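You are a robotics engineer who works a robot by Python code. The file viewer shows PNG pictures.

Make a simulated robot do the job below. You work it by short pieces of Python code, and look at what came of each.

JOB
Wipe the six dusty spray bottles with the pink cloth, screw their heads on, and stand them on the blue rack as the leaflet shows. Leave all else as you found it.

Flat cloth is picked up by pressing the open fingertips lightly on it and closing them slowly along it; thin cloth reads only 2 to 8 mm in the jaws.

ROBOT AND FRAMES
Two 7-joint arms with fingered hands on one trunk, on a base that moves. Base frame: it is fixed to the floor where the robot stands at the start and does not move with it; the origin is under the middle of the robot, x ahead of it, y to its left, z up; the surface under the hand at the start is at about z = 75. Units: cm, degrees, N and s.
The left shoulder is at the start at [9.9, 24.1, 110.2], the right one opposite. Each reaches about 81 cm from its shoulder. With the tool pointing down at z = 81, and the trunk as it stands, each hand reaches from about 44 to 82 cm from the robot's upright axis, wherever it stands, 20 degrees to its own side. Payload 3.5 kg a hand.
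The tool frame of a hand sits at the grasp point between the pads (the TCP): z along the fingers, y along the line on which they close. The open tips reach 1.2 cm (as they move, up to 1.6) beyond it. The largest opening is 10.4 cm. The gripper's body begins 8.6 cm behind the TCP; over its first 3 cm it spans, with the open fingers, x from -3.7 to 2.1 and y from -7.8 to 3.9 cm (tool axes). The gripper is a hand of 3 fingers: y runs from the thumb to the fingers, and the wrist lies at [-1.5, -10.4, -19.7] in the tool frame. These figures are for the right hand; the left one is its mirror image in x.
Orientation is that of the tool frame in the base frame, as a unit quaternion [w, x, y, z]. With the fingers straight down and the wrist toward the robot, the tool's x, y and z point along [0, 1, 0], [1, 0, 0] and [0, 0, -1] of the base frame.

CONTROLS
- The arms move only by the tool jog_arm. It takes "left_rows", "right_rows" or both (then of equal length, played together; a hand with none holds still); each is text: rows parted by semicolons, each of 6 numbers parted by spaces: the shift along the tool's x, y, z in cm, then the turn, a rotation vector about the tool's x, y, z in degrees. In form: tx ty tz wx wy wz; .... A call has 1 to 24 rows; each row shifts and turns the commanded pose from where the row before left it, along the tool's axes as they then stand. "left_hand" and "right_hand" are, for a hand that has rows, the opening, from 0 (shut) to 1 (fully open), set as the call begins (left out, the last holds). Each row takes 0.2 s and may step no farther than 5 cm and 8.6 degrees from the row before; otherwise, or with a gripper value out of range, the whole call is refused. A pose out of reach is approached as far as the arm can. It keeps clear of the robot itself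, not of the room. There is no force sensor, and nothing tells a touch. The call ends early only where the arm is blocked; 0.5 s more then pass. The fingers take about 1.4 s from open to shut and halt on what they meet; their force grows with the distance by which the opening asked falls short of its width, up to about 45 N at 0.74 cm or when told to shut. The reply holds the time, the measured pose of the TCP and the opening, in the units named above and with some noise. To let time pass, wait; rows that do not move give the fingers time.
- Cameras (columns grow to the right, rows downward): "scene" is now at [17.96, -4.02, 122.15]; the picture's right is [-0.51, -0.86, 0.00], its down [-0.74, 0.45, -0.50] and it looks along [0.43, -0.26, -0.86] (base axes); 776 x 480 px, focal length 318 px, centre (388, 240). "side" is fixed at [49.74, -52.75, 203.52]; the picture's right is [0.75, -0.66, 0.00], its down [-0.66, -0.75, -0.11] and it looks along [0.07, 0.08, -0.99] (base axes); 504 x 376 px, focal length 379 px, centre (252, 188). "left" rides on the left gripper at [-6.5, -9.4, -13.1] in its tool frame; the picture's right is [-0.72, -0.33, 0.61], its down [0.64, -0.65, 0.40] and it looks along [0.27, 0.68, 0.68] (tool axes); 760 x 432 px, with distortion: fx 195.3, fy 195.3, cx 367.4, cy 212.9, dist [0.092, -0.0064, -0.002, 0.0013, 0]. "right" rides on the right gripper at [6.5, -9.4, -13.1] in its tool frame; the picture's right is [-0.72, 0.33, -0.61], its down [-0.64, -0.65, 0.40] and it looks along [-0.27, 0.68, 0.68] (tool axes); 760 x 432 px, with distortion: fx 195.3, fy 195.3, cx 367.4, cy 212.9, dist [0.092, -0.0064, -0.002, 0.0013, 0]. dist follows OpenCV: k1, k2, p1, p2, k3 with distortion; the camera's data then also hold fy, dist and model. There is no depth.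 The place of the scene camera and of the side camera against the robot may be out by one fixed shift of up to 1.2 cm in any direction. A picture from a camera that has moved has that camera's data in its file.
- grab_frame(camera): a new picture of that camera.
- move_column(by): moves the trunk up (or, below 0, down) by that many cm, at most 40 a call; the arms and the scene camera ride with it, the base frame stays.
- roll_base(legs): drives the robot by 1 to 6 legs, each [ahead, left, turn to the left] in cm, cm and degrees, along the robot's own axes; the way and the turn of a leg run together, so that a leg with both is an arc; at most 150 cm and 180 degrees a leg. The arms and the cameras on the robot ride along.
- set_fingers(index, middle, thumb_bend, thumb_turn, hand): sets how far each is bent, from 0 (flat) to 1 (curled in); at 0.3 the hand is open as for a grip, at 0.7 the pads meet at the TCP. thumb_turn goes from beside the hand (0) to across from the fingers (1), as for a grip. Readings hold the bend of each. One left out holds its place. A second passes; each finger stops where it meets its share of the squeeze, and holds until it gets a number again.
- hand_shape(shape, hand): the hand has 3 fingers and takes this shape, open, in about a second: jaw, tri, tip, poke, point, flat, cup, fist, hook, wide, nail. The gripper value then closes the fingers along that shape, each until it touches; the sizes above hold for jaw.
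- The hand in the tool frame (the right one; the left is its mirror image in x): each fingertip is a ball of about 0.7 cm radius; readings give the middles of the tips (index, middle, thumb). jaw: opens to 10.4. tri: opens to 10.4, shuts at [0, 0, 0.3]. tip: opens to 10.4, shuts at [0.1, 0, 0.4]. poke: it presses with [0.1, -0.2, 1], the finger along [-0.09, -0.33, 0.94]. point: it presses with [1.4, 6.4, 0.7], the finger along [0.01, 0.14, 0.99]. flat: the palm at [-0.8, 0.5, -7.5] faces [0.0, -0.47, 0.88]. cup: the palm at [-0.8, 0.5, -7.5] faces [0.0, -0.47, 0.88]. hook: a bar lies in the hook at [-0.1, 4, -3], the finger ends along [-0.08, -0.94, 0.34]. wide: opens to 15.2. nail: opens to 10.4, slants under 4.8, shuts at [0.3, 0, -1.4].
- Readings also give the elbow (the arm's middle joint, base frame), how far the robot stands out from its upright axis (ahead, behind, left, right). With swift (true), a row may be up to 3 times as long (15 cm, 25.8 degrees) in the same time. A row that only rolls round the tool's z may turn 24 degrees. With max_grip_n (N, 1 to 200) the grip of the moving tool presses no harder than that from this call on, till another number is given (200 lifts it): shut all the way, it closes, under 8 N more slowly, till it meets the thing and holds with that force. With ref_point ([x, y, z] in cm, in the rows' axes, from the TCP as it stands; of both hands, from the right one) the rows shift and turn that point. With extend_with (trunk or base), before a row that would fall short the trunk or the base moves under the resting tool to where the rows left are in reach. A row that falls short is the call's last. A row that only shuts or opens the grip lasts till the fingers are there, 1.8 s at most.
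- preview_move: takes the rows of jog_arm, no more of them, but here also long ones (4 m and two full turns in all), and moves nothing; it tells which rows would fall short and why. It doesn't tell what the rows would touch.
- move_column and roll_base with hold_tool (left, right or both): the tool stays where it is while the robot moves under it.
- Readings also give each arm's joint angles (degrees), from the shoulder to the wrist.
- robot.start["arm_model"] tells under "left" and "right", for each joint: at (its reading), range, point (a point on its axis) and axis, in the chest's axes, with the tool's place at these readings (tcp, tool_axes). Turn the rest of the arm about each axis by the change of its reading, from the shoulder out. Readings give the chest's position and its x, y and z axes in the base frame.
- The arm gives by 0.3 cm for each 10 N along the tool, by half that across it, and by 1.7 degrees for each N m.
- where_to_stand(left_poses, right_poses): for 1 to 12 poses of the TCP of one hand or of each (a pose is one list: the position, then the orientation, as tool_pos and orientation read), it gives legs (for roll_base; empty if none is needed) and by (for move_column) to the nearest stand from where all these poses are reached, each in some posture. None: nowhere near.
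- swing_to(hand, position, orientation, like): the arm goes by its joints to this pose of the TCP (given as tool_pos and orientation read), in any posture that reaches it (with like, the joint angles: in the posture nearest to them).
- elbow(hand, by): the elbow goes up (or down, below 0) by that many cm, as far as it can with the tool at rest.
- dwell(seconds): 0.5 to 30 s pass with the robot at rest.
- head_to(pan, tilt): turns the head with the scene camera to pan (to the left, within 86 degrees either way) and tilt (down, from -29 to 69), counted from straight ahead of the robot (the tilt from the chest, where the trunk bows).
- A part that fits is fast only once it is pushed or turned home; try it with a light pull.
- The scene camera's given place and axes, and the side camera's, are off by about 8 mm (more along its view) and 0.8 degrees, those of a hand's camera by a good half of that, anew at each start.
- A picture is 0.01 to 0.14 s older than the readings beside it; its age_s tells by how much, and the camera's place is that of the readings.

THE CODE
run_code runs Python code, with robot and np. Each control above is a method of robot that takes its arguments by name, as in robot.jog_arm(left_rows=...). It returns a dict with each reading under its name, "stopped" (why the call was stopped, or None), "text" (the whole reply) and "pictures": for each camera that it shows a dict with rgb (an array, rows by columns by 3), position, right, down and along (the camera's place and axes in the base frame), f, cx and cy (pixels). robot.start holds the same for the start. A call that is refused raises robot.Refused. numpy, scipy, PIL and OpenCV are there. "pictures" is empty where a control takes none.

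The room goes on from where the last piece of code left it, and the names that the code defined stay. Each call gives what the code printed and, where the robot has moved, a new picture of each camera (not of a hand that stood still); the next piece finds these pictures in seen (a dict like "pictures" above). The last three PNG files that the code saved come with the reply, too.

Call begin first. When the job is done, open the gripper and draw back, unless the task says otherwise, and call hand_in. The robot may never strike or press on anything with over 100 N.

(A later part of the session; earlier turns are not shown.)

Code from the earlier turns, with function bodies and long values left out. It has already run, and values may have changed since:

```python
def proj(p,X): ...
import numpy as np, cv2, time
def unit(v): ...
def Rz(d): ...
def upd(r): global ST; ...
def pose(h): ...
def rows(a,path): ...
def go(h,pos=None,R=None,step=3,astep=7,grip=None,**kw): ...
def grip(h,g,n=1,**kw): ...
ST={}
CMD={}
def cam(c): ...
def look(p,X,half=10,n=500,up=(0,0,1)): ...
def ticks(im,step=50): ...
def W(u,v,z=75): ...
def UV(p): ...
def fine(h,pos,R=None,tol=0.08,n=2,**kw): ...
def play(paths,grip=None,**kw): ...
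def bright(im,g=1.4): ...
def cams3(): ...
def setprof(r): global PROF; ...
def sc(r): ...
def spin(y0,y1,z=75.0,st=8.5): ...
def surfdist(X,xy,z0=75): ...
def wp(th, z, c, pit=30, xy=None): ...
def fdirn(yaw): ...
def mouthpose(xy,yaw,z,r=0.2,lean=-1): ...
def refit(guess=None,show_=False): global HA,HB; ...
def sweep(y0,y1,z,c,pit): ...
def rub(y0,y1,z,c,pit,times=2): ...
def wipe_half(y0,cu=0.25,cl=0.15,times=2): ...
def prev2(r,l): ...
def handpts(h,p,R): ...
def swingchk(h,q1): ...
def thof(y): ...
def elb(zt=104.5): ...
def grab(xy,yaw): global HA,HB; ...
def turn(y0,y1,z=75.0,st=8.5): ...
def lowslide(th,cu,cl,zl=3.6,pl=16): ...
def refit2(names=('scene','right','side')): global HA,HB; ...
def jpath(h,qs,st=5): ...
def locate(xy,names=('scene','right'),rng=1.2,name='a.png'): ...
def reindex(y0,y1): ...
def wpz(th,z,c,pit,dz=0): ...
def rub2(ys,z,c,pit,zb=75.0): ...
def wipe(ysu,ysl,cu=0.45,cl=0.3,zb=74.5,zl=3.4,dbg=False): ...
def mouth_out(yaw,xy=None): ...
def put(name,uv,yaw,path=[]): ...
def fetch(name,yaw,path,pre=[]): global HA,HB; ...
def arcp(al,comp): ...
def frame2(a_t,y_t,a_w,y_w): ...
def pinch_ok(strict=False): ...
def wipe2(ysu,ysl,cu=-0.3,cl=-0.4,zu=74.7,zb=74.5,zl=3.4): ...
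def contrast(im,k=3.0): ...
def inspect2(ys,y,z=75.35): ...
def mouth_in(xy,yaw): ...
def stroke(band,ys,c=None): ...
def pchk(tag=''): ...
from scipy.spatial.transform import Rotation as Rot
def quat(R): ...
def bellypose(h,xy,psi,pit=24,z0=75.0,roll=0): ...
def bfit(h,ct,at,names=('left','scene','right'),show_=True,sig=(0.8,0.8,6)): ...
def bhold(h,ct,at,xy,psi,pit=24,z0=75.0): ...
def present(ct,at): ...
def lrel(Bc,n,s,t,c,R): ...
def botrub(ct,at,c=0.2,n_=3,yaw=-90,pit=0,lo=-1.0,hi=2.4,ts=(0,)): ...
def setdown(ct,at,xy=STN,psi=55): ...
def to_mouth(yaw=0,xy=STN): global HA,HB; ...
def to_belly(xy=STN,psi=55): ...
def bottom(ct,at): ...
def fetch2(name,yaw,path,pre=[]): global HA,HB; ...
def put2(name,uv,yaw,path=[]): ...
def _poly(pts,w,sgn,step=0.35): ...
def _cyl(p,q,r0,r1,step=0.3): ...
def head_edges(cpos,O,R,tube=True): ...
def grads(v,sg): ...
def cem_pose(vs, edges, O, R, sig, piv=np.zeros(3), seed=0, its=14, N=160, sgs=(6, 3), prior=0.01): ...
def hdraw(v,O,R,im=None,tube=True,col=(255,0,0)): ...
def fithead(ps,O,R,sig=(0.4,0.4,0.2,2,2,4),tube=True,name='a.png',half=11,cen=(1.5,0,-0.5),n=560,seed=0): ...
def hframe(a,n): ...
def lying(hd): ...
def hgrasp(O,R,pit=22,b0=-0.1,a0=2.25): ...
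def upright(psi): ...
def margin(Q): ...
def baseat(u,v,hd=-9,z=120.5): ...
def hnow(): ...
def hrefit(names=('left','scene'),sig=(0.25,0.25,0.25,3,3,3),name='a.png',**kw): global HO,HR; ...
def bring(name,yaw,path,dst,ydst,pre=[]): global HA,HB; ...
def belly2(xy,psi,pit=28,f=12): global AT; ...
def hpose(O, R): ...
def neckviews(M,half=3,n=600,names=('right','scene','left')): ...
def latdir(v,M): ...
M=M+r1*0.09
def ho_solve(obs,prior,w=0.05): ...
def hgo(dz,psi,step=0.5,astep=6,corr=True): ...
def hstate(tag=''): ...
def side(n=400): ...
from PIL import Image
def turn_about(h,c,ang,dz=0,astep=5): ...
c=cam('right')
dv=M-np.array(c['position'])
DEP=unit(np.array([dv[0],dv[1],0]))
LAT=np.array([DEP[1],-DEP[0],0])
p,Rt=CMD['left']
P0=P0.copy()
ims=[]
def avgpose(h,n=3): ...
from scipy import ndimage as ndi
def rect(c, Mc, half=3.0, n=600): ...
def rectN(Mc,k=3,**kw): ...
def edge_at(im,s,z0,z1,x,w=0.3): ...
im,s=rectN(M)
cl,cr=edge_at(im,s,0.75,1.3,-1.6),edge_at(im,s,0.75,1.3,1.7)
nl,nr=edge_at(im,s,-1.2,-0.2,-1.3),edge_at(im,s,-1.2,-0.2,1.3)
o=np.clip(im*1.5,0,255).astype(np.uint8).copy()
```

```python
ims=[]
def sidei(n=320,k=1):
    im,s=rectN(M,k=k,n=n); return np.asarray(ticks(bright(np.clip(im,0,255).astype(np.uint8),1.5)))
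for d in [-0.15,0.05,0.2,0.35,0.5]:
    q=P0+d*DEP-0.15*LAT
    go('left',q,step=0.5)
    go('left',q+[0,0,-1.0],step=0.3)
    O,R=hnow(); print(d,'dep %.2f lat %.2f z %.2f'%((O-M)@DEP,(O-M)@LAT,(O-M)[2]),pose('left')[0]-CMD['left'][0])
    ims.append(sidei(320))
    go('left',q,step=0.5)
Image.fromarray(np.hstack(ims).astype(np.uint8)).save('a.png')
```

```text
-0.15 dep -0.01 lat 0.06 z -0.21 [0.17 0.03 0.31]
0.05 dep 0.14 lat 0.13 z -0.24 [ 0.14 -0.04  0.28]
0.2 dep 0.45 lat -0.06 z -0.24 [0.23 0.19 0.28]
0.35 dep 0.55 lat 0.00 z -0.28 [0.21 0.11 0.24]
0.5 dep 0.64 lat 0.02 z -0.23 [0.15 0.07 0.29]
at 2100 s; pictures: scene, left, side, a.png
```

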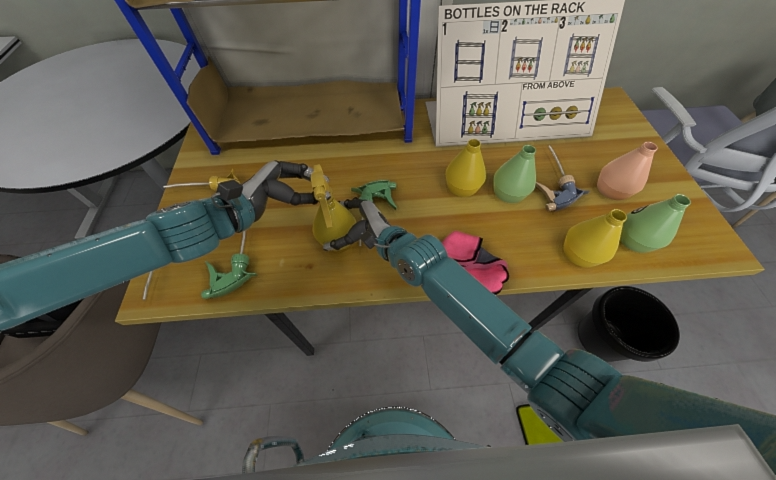

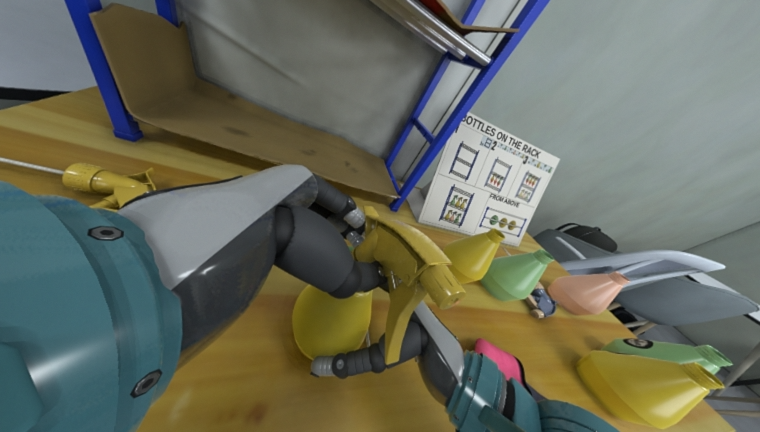

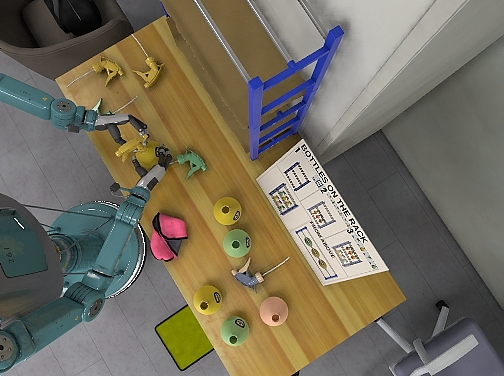

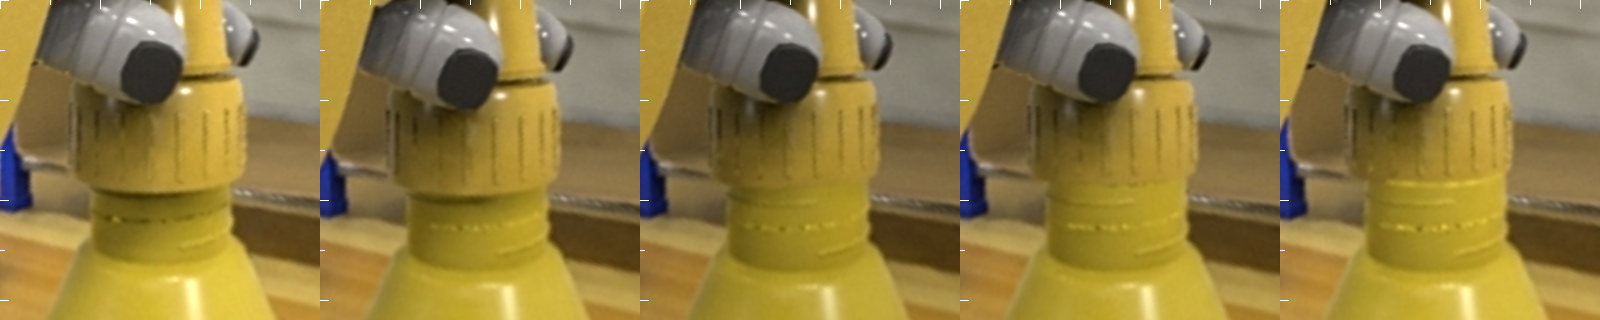

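```python
M0=M.copy(); M=M0+0.13*LAT+0.17*DEP
def cstate(tag=''):
    O,R=hnow(); e=O-M
    print(tag,'dep %.2f lat %.2f z %.2f'%(e@DEP,e@LAT,e[2]),'yaw %.0f'%(np.degrees(np.arctan2(R[1,0],R[0,0]))+90),'tilt',np.round(np.degrees(R[:2,2]),1),'errL',pose('left')[0]-CMD['left'][0],'errR',pose('right')[0]-CMD['right'][0],'gap',ST['left_finger_gap'])
    return e
go('left',CMD['left'][0]+[0,0,0.3],step=0.5)
hgo(0.6,-35)
off=CMD['left'][0]-hpose(M+[0,0,0.6],upright(-35))[0]; off[2]=0
ims=[]
def cgo(dz,psi,gain=0.7):
    global off
    p,Rt=hpose(M+[0,0,dz],upright(psi))
    go('left',p+off,Rt,step=0.3,astep=4)
    e=cstate('%.2f %d'%(dz,psi)); off=off-gain*np.array([e[0],e[1],0]); off=np.clip(off,-0.5,0.5)
cgo(0.3,-35); cgo(0.1,-35); cgo(-0.2,-35); cgo(-0.5,-35); ims.append(sidei()); cgo(-0.8,-35); ims.append(sidei())
for ps in [-45,-55,-65,-75,-85,-95,-105,-115]:
    cgo(-0.8,ps)
    if ps in(-55,-95,-115): ims.append(sidei())
Image.fromarray(np.hstack(ims).astype(np.uint8)).save('a.png')
```

```text
0.30 -35 dep 0.06 lat -0.05 z 0.06 yaw -35 tilt [ 0.4 -0. ] errL [ 0.27  0.23 -0.24] errR [-0.01 -0.02  0.09] gap 2.17
0.10 -35 dep -0.08 lat -0.12 z -0.04 yaw -35 tilt [ 0.4 -0. ] errL [ 0.14  0.29 -0.14] errR [-0.01 -0.02  0.09] gap 2.2
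-0.20 -35 dep -0.06 lat 0.11 z -0.16 yaw -35 tilt [ 0.2 -0.1] errL [0.15 0.13 0.04] errR [-0.02 -0.02  0.09] gap 2.2
-0.50 -35 dep -0.04 lat 0.17 z -0.23 yaw -35 tilt [-0.1  0.1] errL [0.17 0.01 0.27] errR [-0.03 -0.02  0.08] gap 2.28
-0.80 -35 dep 0.13 lat 0.11 z -0.42 yaw -35 tilt [-0.4  0.1] errL [0.32 0.   0.38] errR [-0.06  0.01  0.09] gap 2.28
-0.80 -45 dep 0.09 lat 0.02 z -0.46 yaw -45 tilt [-0.1 -0.1] errL [0.38 0.03 0.34] errR [-0.06  0.    0.08] gap 2.18
-0.80 -55 dep -0.18 lat -0.20 z -1.08 yaw -55 tilt [ 0.6 -0.3] errL [ 0.13  0.13 -0.28] errR [-0.14 -0.09  0.03] gap 2.14
-0.80 -65 dep -0.03 lat 0.01 z -1.02 yaw -65 tilt [ 0.7 -0.3] errL [ 0.18  0.07 -0.22] errR [-0.09 -0.12  0.05] gap 2.14
-0.80 -75 dep 0.01 lat -0.03 z -1.01 yaw -75 tilt [ 0.6 -0.1] errL [ 0.18  0.12 -0.21] errR [-0.1  -0.09  0.04] gap 2.22
-0.80 -85 dep 0.08 lat 0.10 z -1.03 yaw -85 tilt [ 0.6 -0.4] errL [ 0.29  0.03 -0.23] errR [-0.1  -0.11  0.02] gap 2.18
-0.80 -95 dep 0.05 lat -0.03 z -1.01 yaw 265 tilt [ 0.2 -0. ] errL [ 0.28  0.11 -0.21] errR [-0.12 -0.09  0.04] gap 2.05
-0.80 -105 dep -0.10 lat -0.12 z -0.98 yaw 255 tilt [ 0.3 -0.2] errL [ 0.14  0.17 -0.18] errR [-0.13 -0.1   0.03] gap 2.04
-0.80 -115 dep -0.04 lat -0.13 z -0.97 yaw 245 tilt [ 0.1 -0.3] errL [ 0.08  0.25 -0.17] errR [-0.1  -0.1   0.05] gap 2.04
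at 2116 s; pictures: scene, left, side, a.png
```

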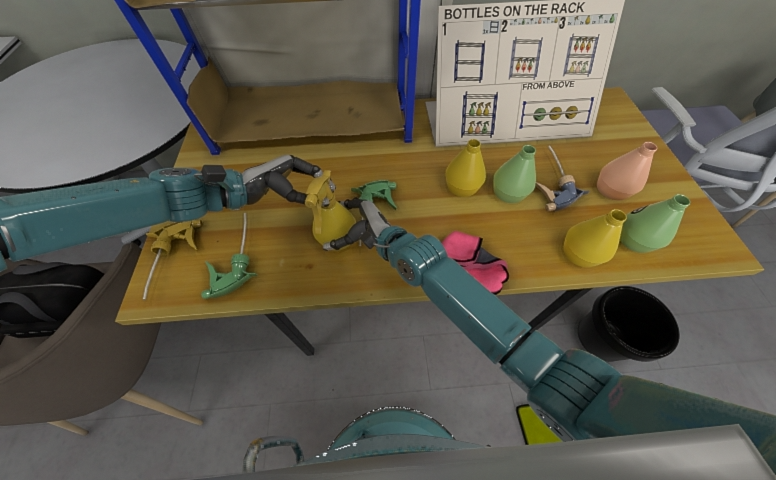

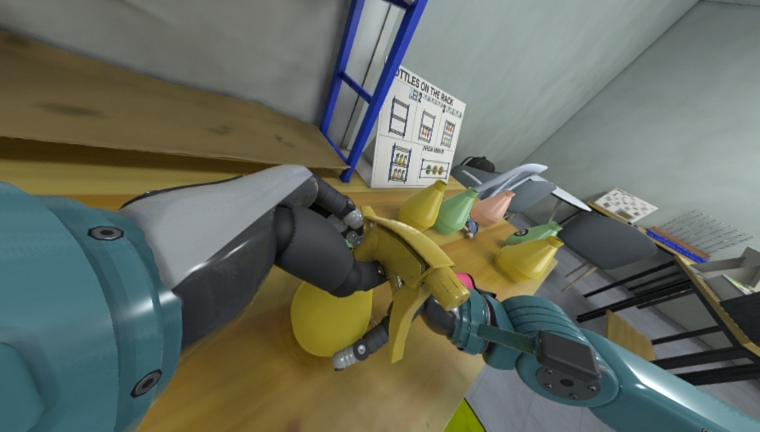

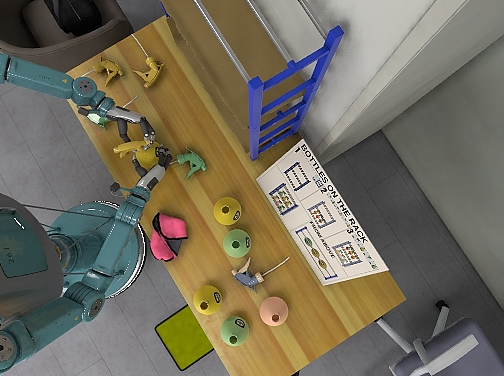

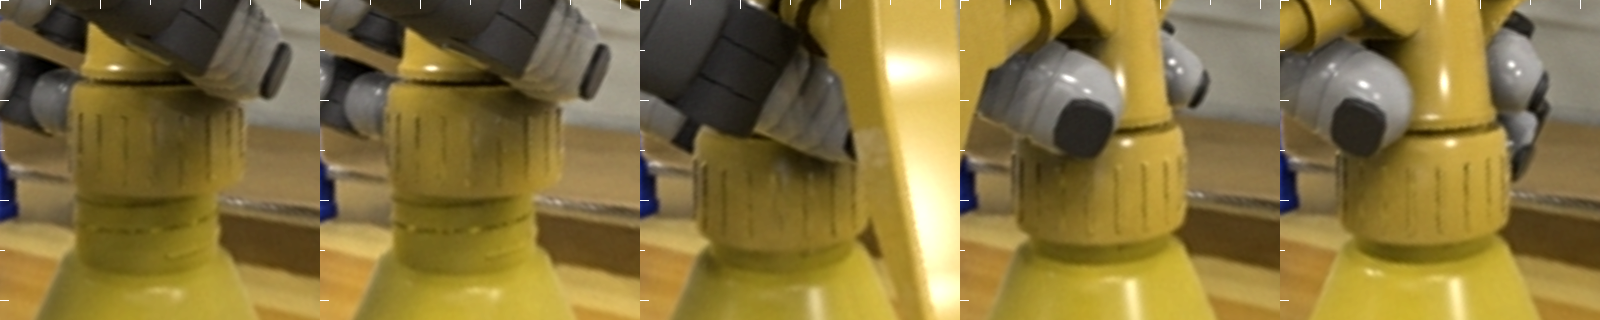

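```python
ims=[sidei()]
for dz in [-1.1,-1.4,-1.7]:
    cgo(dz,-115,0.3); ims.append(sidei())
Image.fromarray(np.hstack(ims).astype(np.uint8)).save('a.png')
```

```text
-1.10 -115 dep 0.05 lat 0.12 z -1.11 yaw 245 tilt [ 0.1 -0.2] errL [ 0.2   0.12 -0.01] errR [-0.12 -0.1   0.03] gap 2.16
-1.40 -115 dep -0.01 lat 0.15 z -1.14 yaw 245 tilt [ 0.  -0.1] errL [0.18 0.06 0.26] errR [-0.13 -0.1   0.02] gap 2.22
-1.70 -115 dep 0.03 lat 0.10 z -1.12 yaw 245 tilt [-0.1  0.1] errL [0.2  0.08 0.58] errR [-0.05 -0.1   0.05] gap 2.24
at 2118 s; pictures: scene, side, a.png
```

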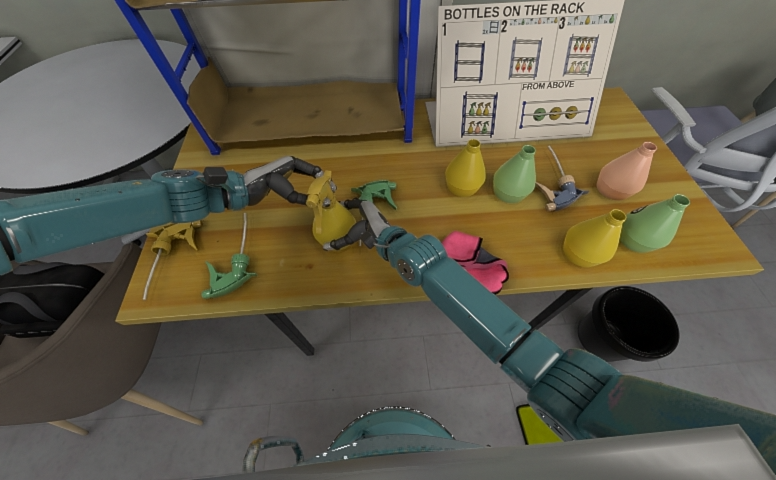

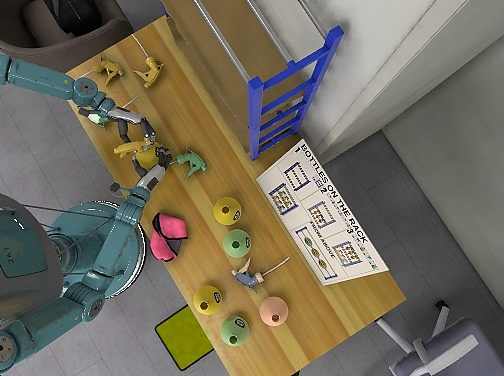

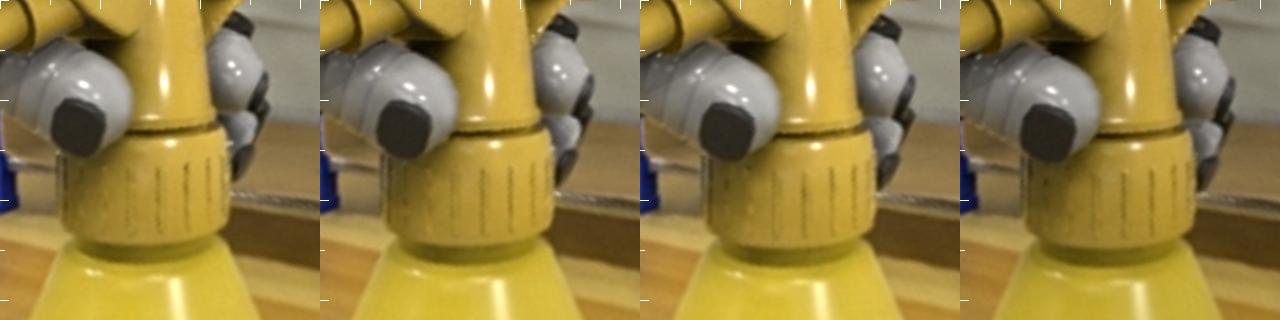

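```python
ims=[]
for dz in [-1.1,-0.8,-0.5,-0.2]:
    cgo(dz,-115,0.0); ims.append(sidei())
cgo(-1.15,-115,0.0); ims.append(sidei())
Image.fromarray(np.hstack(ims).astype(np.uint8)).save('a.png')
```

```text
-1.10 -115 dep -0.05 lat 0.02 z -1.17 yaw 245 tilt [ 0.4 -0.2] errL [ 0.14  0.09 -0.07] errR [-0.02 -0.07  0.07] gap 2.23
-0.80 -115 dep -0.09 lat 0.02 z -0.87 yaw 245 tilt [ 0.6 -0.2] errL [ 0.11  0.07 -0.07] errR [ 0.04 -0.1   0.06] gap 2.19
-0.50 -115 dep -0.12 lat -0.01 z -0.64 yaw 245 tilt [ 0.6 -0.2] errL [ 0.07  0.09 -0.14] errR [ 0.08 -0.19  0.34] gap 2.22
-0.20 -115 dep -0.17 lat 0.07 z -0.42 yaw 245 tilt [ 0.6 -0.1] errL [ 0.06 -0.   -0.22] errR [0.16 0.02 0.42] gap 2.23
-1.15 -115 dep 0.05 lat -0.04 z -1.07 yaw 245 tilt [ 0.6 -0. ] errL [0.21 0.19 0.08] errR [-0.11 -0.03  0.1 ] gap 2.18
at 2122 s; pictures: scene, side, a.png
```

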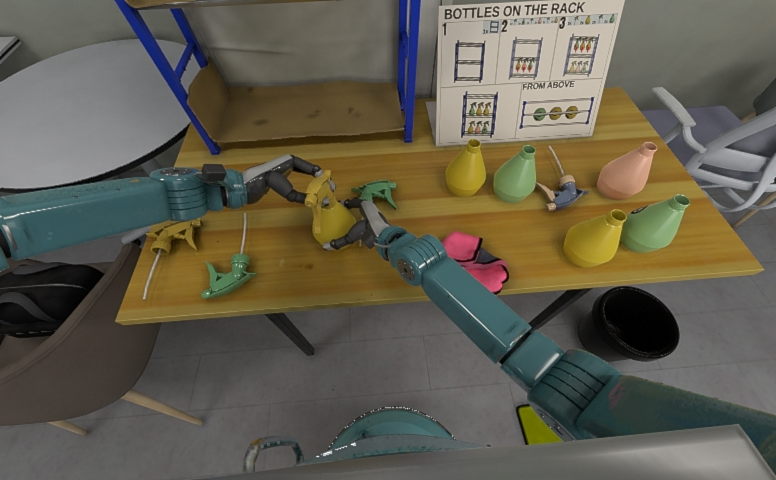

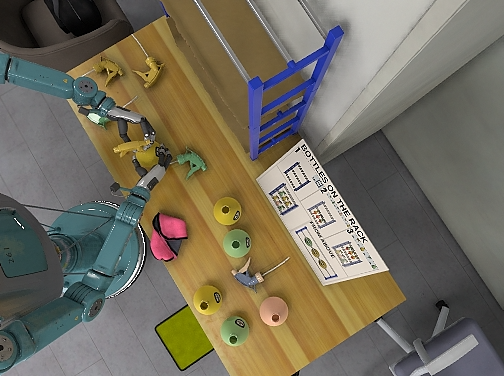

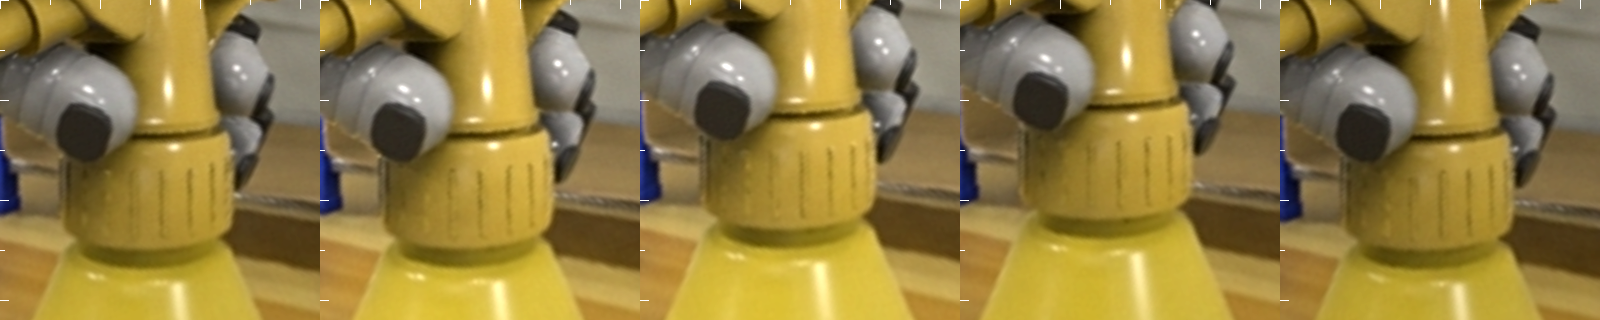

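```python
def angerr(h):
    return np.degrees(Rot.from_matrix(pose(h)[1]@CMD[h][1].T).as_rotvec())
AX=hnow()[0].copy()
def tpath(h,c,ang,dz=0,astep=5):
    p,Rt=CMD[h]; n=max(1,int(np.ceil(abs(ang)/astep)))
    return [(c+Rz(ang*i/n)@(p-c)+np.array([0,0,dz*i/n]),Rz(ang*i/n)@Rt) for i in range(1,n+1)]
print(robot.preview_move(right_rows=rows(CMD['right'],tpath('right',AX,50)))['text'][:600])
print(ST['right_joint angles'],ST['left_joint angles'])
L0=cam('left')
ims=[sidei()]
for k in range(3):
    play({'right':tpath('right',AX,15)})
    cstate(str(k)); print(angerr('left'),angerr('right'),ST['right_finger_gap']); ims.append(sidei())
Image.fromarray(np.hstack(ims).astype(np.uint8)).save('a.png')
```

```text
right hand would fall short: row 9, 10 (row 9: the arm is stretched; short by 0.0 cm and 4.0 degrees; the last pose is in reach with the trunk moved by -10.0 cm; with extend_with the robot looks for a place from which the rows are in reach)
right fingertips at the last pose, as now bent (base frame): [[43.7, -8.3, 79.5], [44.0, -9.0, 78.1], [35.4, -13.6, 79.1]]
[22.6, 1.2, -37.0, 74.6, 19.1, -18.7, 62.6] [77.7, 41.8, -105.3, 78.5, 4.0, 24.4, 143.1]
0 dep -0.05 lat -0.03 z -1.09 yaw 245 tilt [ 0.5 -0.1] errL [0.12 0.14 0.06] errR [ 0.09 -0.02  0.14] gap 2.17
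[0.1  0.49 0.26] [ 0.32  0.13 -0.12] 8.65
1 dep -0.09 lat -0.05 z -1.12 yaw 245 tilt [ 0.6 -0.1] errL [0.08 0.14 0.03] errR [-0.   -0.01  0.13] gap 2.21
[0.12 0.58 0.4 ] [0.1  0.28 0.1 ] 8.72
NOTE ['right hand out of reach, approached as far as the arm can: row 3 (row 3: the arm is stretched; short by 0.1 cm and 3.0 degrees)']
STOPPED None
Traceback (most recent call last):
  File "code189", line 12, in <module>
    play({'right':tpath('right',AX,15)})
    ~~~~^^^^^^^^^^^^^^^^^^^^^^^^^^^^^^^^
  File "code35", line 18, in play
    raise Halt('move ended short')
Halt: move ended short
at 2125 s; pictures: scene, right, side
```

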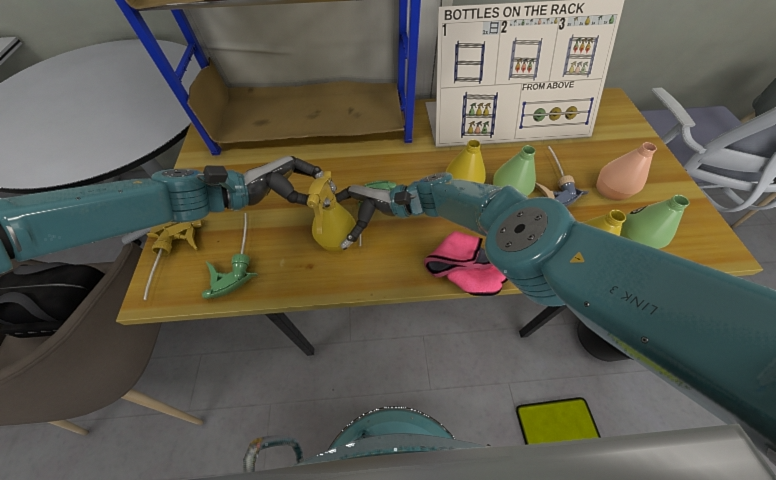

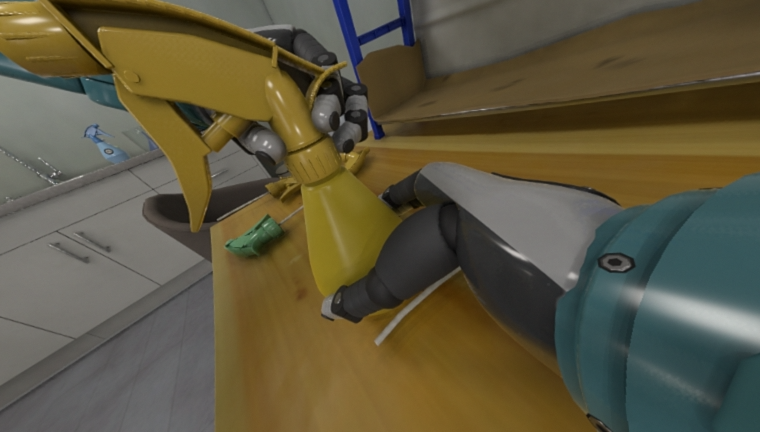

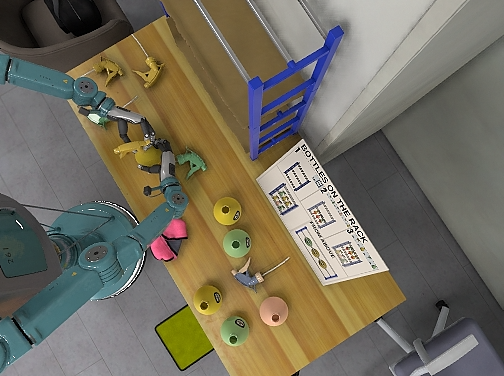

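```python
cstate(); print(ST['right_fingertips'],ST['right_finger_gap'],ST['right_shape'])
p,Rt=pose('right'); print([UV(p+Rt@np.array(t)) for t in ST['right_fingertips']], UV(AX))
ims.append(sidei())
Image.fromarray(np.hstack(ims).astype(np.uint8)).save('a.png')
Image.fromarray(np.asarray(ticks(look(cam('side'),W(45,18,78),12,600)['rgb']))).save('b.png')
```

```text
dep -0.01 lat -0.06 z -1.09 yaw 245 tilt [0.5 0. ] errL [0.15 0.19 0.06] errR [0. 0. 0.] gap 2.1
[[0.58, 5.0, 0.42], [-1.09, 4.8, 0.6], [-0.03, -4.87, 0.32]] 8.73 wide
[array([38.14, 18.72]), array([38.79, 18.86]), array([43.46, 10.4 ])] [41.62 15.09]
at 2125 s; pictures: a.png, b.png
```

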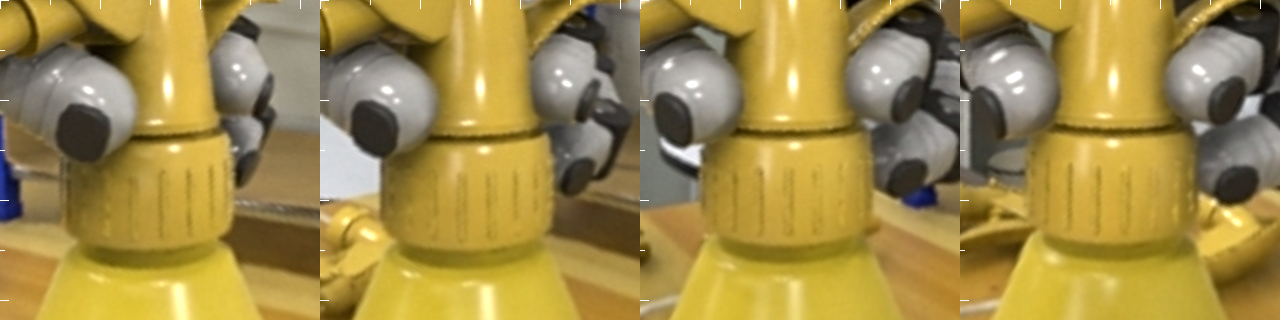

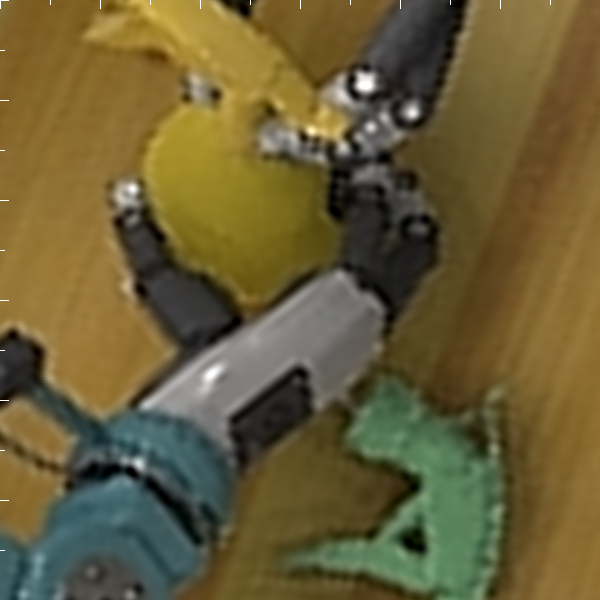

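```python
def yawof(h):
    z=CMD[h][1][:,2]; return np.degrees(np.arctan2(z[1],z[0]))
print(yawof('left'),yawof('right'))
grip('right',0.74)
r0=cam('right')
AX=hnow()[0].copy()
go('left',CMD['left'][0]+[0,0,0.4],step=0.5)
pl=tpath('left',AX,60,astep=6)
pr_t=bellypose('right',AX[:2],55,28)
pr=[bellypose('right',AX[:2],ps,28) for ps in np.linspace(105,55,10)]
play({'left':pl,'right':pr})
cstate()
go('left',CMD['left'][0]+[0,0,-0.4],step=0.5)
cstate()
Image.fromarray(sidei(500)).save('a.png')
```

```text
-116.04201324014807 111.73659375626143
 dep 0.31 lat 0.27 z -0.89 yaw -55 tilt [ 0.4 -0.3] errL [ 0.22  0.1  -0.14] errR [0.   0.04 0.1 ] gap 2.29
 dep 0.40 lat 0.31 z -1.03 yaw -55 tilt [ 0.2 -0.2] errL [0.31 0.09 0.12] errR [-0.04  0.08  0.1 ] gap 2.29
at 2131 s; pictures: scene, right, left, side, a.png
```

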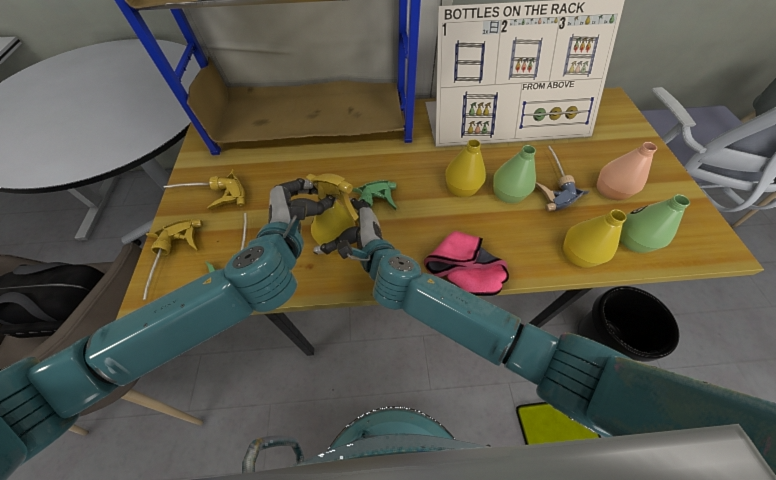

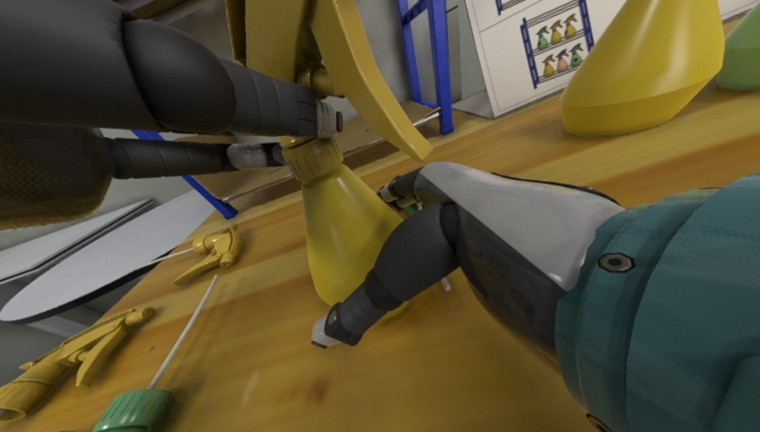

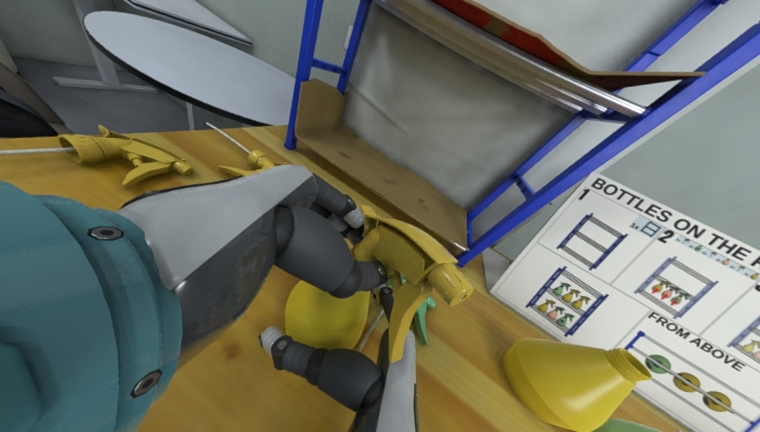

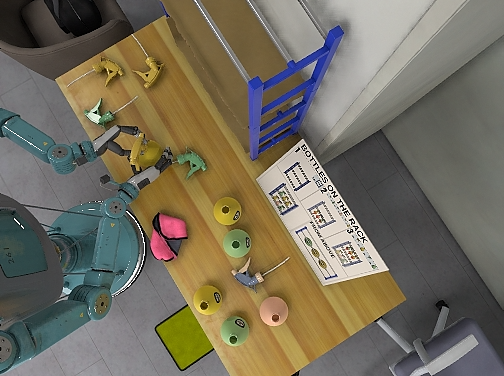

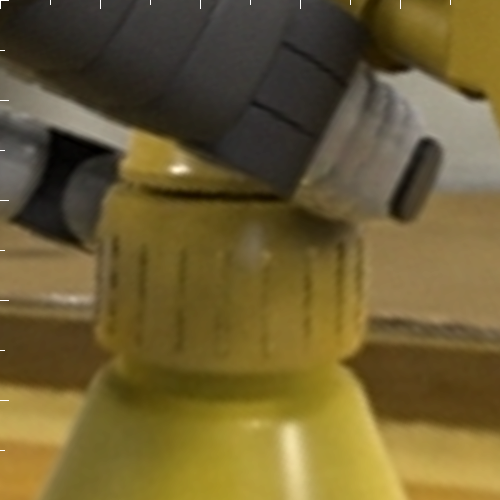

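```python
fine('left',*hpose(M+[0,0,-1.1],upright(-55)),step=0.5,tol=0.1,n=1)
off=CMD['left'][0]-hpose(M+[0,0,-1.1],upright(-55))[0]; off[2]=0
A=hnow()[0].copy(); print(A-M,off)
fine('right',*bellypose('right',A[:2],55,28),tol=0.1,n=1)
grip('right',0.0,max_grip_n=14); print(ST['right_finger_gap']); cstate()
def both(pl,pr,dz):
    a=hpose(np.r_[A[:2],M[2]+dz],upright(pl)); b=bellypose('right',A[:2],pr,28)
    yl,yr=yawof('left')+1,yawof('right')
    n=int(np.ceil(max(abs(pl-yl),abs(pr-yr),1)/5))
    L=[hpose(np.r_[A[:2],M[2]+dz],upright(yl+(pl-yl)*i/n)) for i in range(1,n+1)]
    L=[(p+off,R) for p,R in L]
    Rr=[bellypose('right',A[:2],yr+(pr-yr)*i/n,28) for i in range(1,n+1)]
    play({'left':L,'right':Rr})
ims=[];ims2=[]
def lcrop(): return cam('left')['rgb'][180:380,300:500].repeat(2,0).repeat(2,1)[40:360,40:360]
for pl,pr in [(-55,55),(-70,65),(-85,75),(-100,88),(-115,100)]:
    both(pl,pr,-1.2); cstate(); print(angerr('left'),angerr('right'),ST['right_finger_gap']); ims.append(sidei()); ims2.append(lcrop())
Image.fromarray(np.vstack([np.hstack(ims),np.hstack(ims2)]).astype(np.uint8)).save('a.png')
```

```text
[ 0.02 -0.17 -1.15] [-0.29 -0.26  0.  ]
8.04
 dep -0.11 lat 0.16 z -1.16 yaw -55 tilt [ 0.4 -0.2] errL [ 0.27  0.06 -0.04] errR [0.11 0.04 0.18] gap 2.19
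 dep -0.25 lat 0.30 z -1.08 yaw -55 tilt [ 0.3 -0. ] errL [0.17 0.05 0.12] errR [ 0.13 -0.04  0.09] gap 2.19
[ 0.04  0.25 -0.08] [ 0.16 -0.42  0.13] 8.0
 dep -0.21 lat 0.35 z -1.06 yaw -70 tilt [ 0.3 -0.1] errL [0.23 0.02 0.14] errR [-0.03 -0.13  0.1 ] gap 2.2
[0.1  0.34 0.44] [ 0.43 -0.09 -0.05] 8.02
 dep -0.41 lat 0.10 z -1.26 yaw -84 tilt [0.3 0.1] errL [-0.05  0.19 -0.06] errR [ 0.   -0.    0.14] gap 2.14
[-0.06  0.26  0.55] [ 0.56 -0.39 -0.27] 8.02
 dep -0.48 lat 0.32 z -1.23 yaw 260 tilt [0.6 0. ] errL [-0.02 -0.05 -0.03] errR [ 0.02 -0.01  0.12] gap 2.15
[-0.02  0.58  0.  ] [ 0.23 -0.03 -0.  ] 8.0
 dep -0.42 lat 0.31 z -1.22 yaw 245 tilt [ 0.7 -0.1] errL [ 0.03 -0.03 -0.02] errR [0.19 0.09 0.27] gap 2.15
[0.09 0.68 0.23] [ 0.34  0.02 -0.06] 7.99
at 2141 s; pictures: scene, right, left, side, a.png
```

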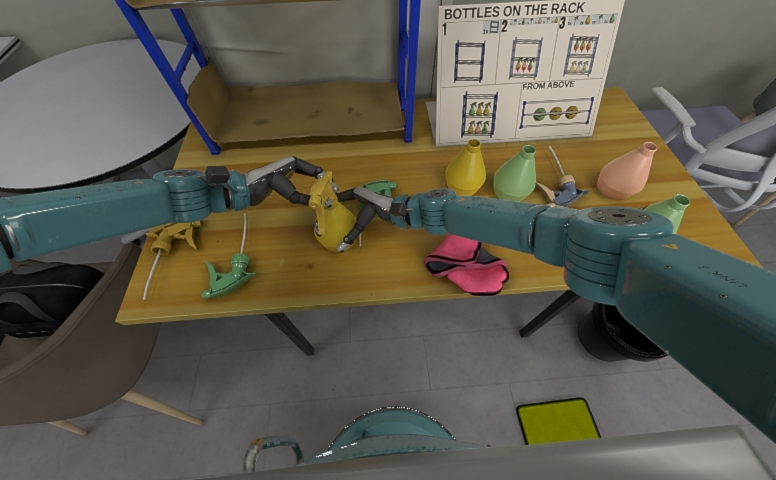

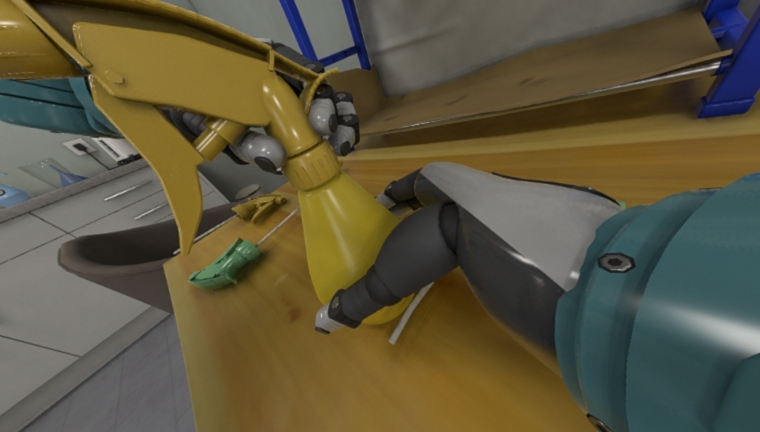

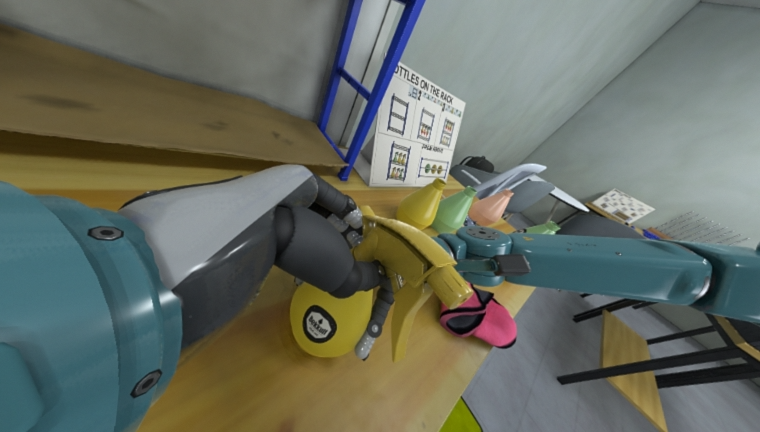

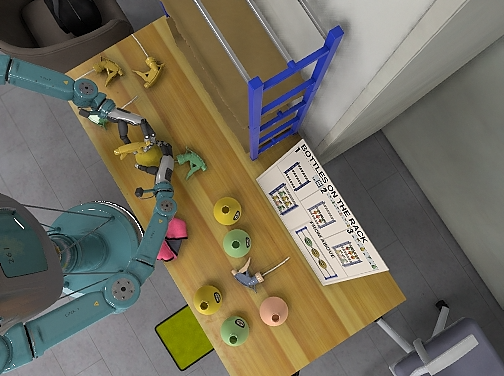

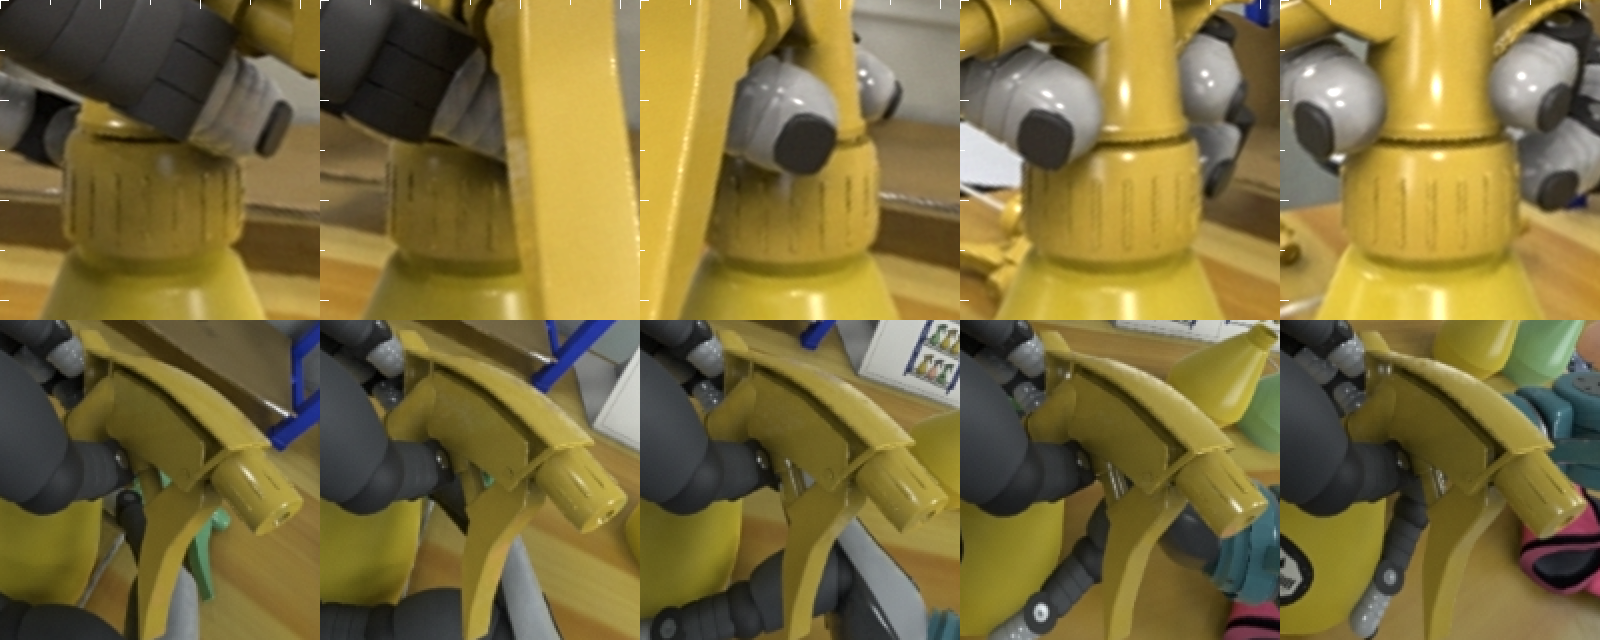

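```python
def back(dz=-1.2):
    grip('right',0.72)
    go('left',CMD['left'][0]+[0,0,0.4],step=0.5)
    both(-55,55,dz+0.4)
    go('left',CMD['left'][0]+[0,0,-0.4],step=0.5)
    grip('right',0.0,max_grip_n=14); print('regrip',ST['right_finger_gap'])
def lcrop(): return cam('left')['rgb'][200:380,280:480].repeat(2,0).repeat(2,1)[20:340,20:340]
ims=[sidei()];ims2=[lcrop()]
back(); cstate()
for pl,pr in [(-55,55),(-70,65),(-85,75),(-100,88),(-115,100)]:
    both(pl,pr,-1.25); cstate(); print(angerr('left'),angerr('right'),ST['right_finger_gap']); ims.append(sidei()); ims2.append(lcrop())
Image.fromarray(np.vstack([np.hstack(ims),np.hstack(ims2)]).astype(np.uint8)).save('a.png')
```

```text
regrip 9.08
 dep -0.22 lat 0.32 z -1.15 yaw -55 tilt [0.2 0.1] errL [0.2  0.05 0.05] errR [-0.25  0.02  0.06] gap 2.2
 dep -0.27 lat 0.36 z -1.14 yaw -55 tilt [0.2 0.1] errL [0.17 0.   0.11] errR [-0.25  0.04  0.1 ] gap 2.19
[-0.1   0.23  0.13] [ 0.53 -0.23  0.12] 8.22
 dep -0.18 lat 0.28 z -1.18 yaw -70 tilt [ 0.3 -0. ] errL [0.22 0.1  0.07] errR [-0.18  0.03  0.08] gap 2.18
[0.05 0.26 0.48] [ 0.56 -0.55 -0.31] 8.21
 dep -0.24 lat 0.30 z -1.24 yaw -85 tilt [ 0.2 -0.2] errL [0.18 0.05 0.01] errR [-0.04 -0.    0.11] gap 2.15
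[0.15 0.23 0.18] [ 0.19 -0.67 -0.18] 8.22
 dep -0.34 lat 0.22 z -1.24 yaw 260 tilt [0.4 0.1] errL [0.06 0.1  0.01] errR [-0.03  0.02  0.03] gap 2.14
[-0.1   0.38  0.14] [ 0.56 -0.34 -0.28] 8.24
 dep -0.44 lat 0.28 z -1.33 yaw 245 tilt [ 0.6 -0. ] errL [ 0.    0.   -0.08] errR [0.08 0.01 0.04] gap 2.19
[0.02 0.63 0.29] [ 0.44 -0.23 -0.41] 8.31
at 2153 s; pictures: scene, right, side, a.png
```

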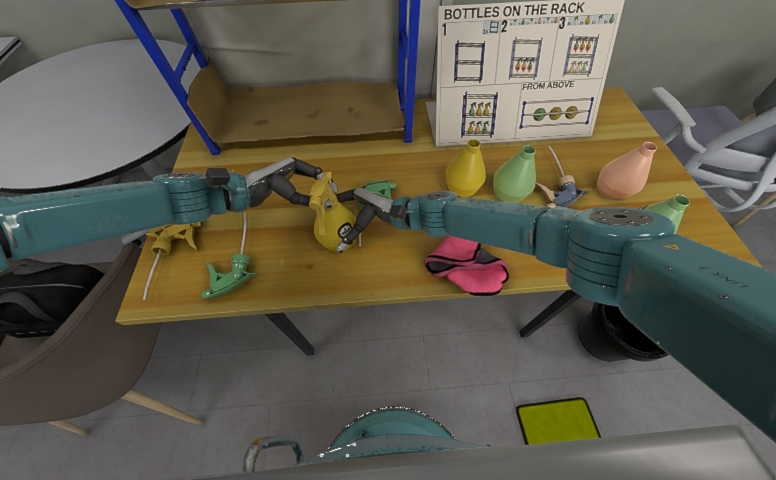

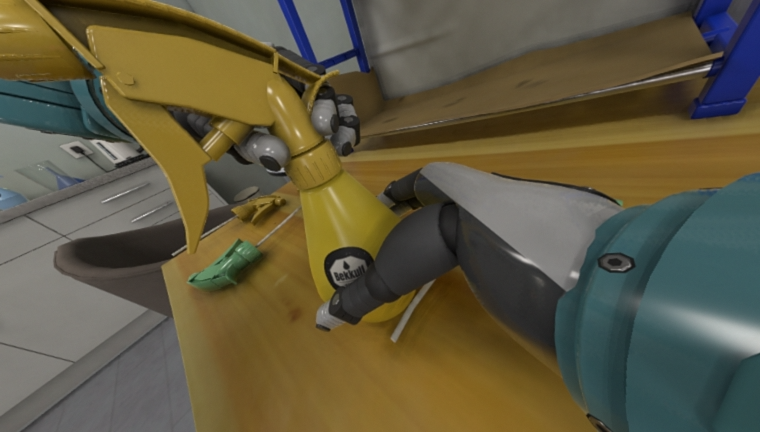

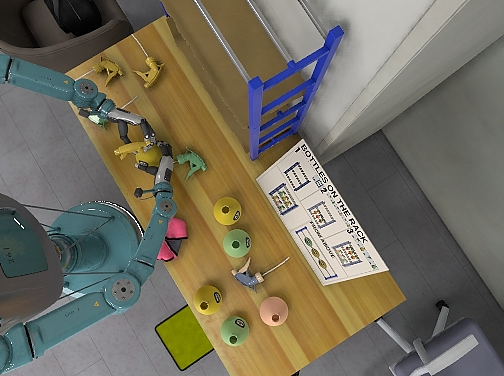

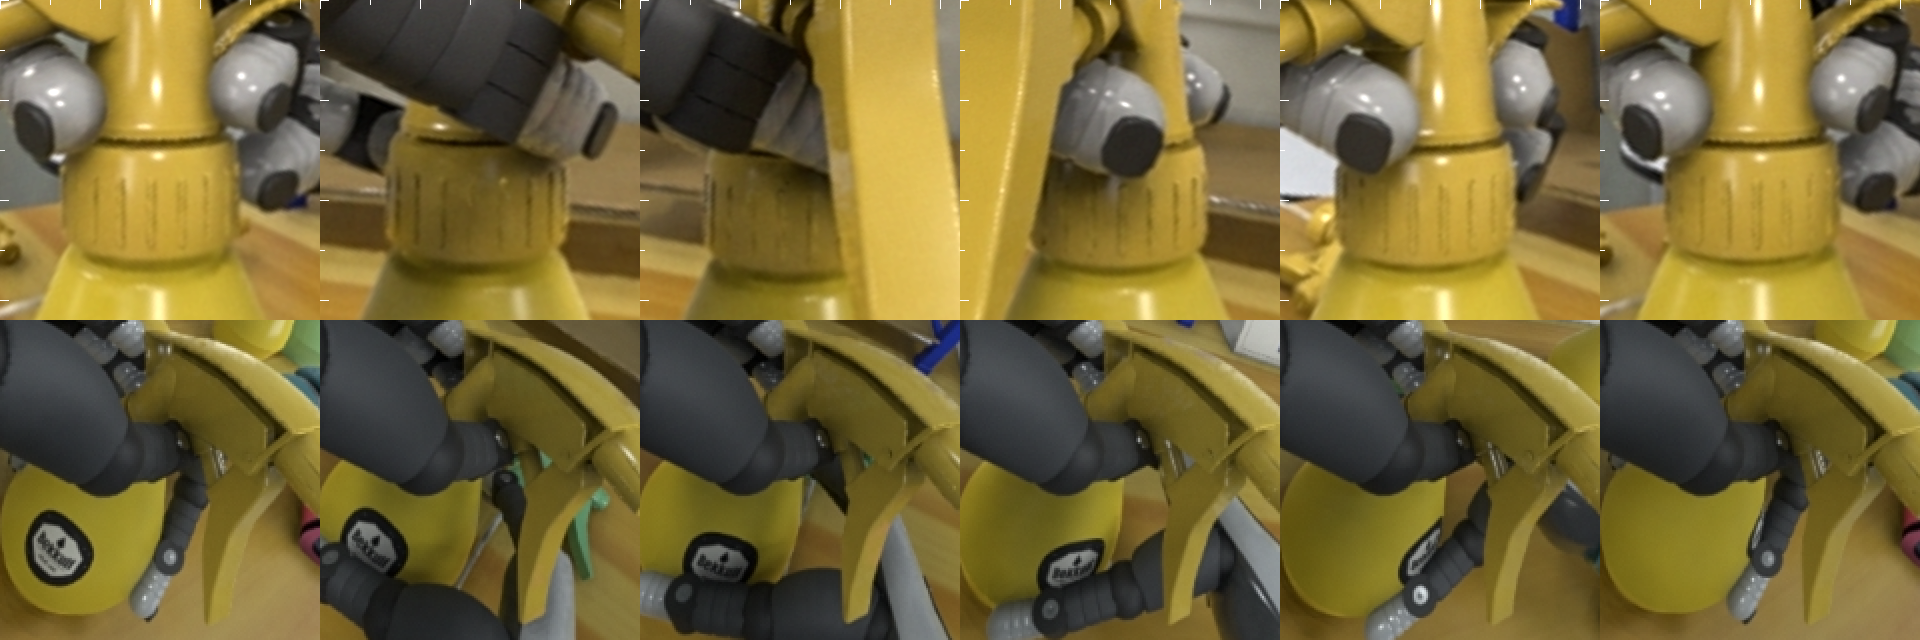

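```python
def rcrop(): return cam('right')['rgb'][130:350,240:460].repeat(2,0).repeat(2,1)[60:380,60:380]
def lcrop(): return cam('left')['rgb'][180:380,300:500].repeat(2,0).repeat(2,1)[40:360,60:380]
ims=[rcrop()];ims2=[lcrop()]
back(-1.25); cstate()
for pl,pr in [(-55,55),(-62,62),(-70,68),(-78,75)]:
    both(pl,pr,-1.3); cstate(); print(angerr('left'),angerr('right'),ST['right_finger_gap']); ims.append(rcrop()); ims2.append(lcrop())
Image.fromarray(np.vstack([np.hstack(ims),np.hstack(ims2)]).astype(np.uint8)).save('a.png')
```

```text
regrip 7.95
 dep -0.06 lat 0.14 z -1.28 yaw -55 tilt [ 0.1 -0.1] errL [ 0.28  0.27 -0.03] errR [-0.05 -0.02  0.18] gap 2.19
 dep -0.04 lat 0.19 z -1.28 yaw -55 tilt [ 0.  -0.1] errL [0.31 0.23 0.02] errR [-0.05 -0.03  0.17] gap 2.19
[0.08 0.03 0.18] [ 0.39 -0.35 -0.29] 8.64
 dep -0.07 lat 0.26 z -1.33 yaw -61 tilt [0.3 0. ] errL [ 0.31  0.16 -0.03] errR [-0.11  0.01  0.1 ] gap 2.19
[-0.04  0.25  0.84] [ 0.42 -0.25 -0.54] 8.59
 dep -0.36 lat 0.12 z -1.22 yaw -70 tilt [ 0.5 -0.3] errL [0.01 0.17 0.08] errR [-0.11  0.03  0.12] gap 2.18
[0.33 0.52 0.04] [ 0.65 -0.27 -0.25] 8.6
 dep -0.13 lat 0.19 z -1.12 yaw -78 tilt [ 0.7 -0.4] errL [0.25 0.18 0.18] errR [-0.01  0.13  0.23] gap 2.11
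[0.41 0.71 0.27] [ 0.44 -0.16 -0.13] 8.6
at 2164 s; pictures: scene, right, left, side, a.png
```

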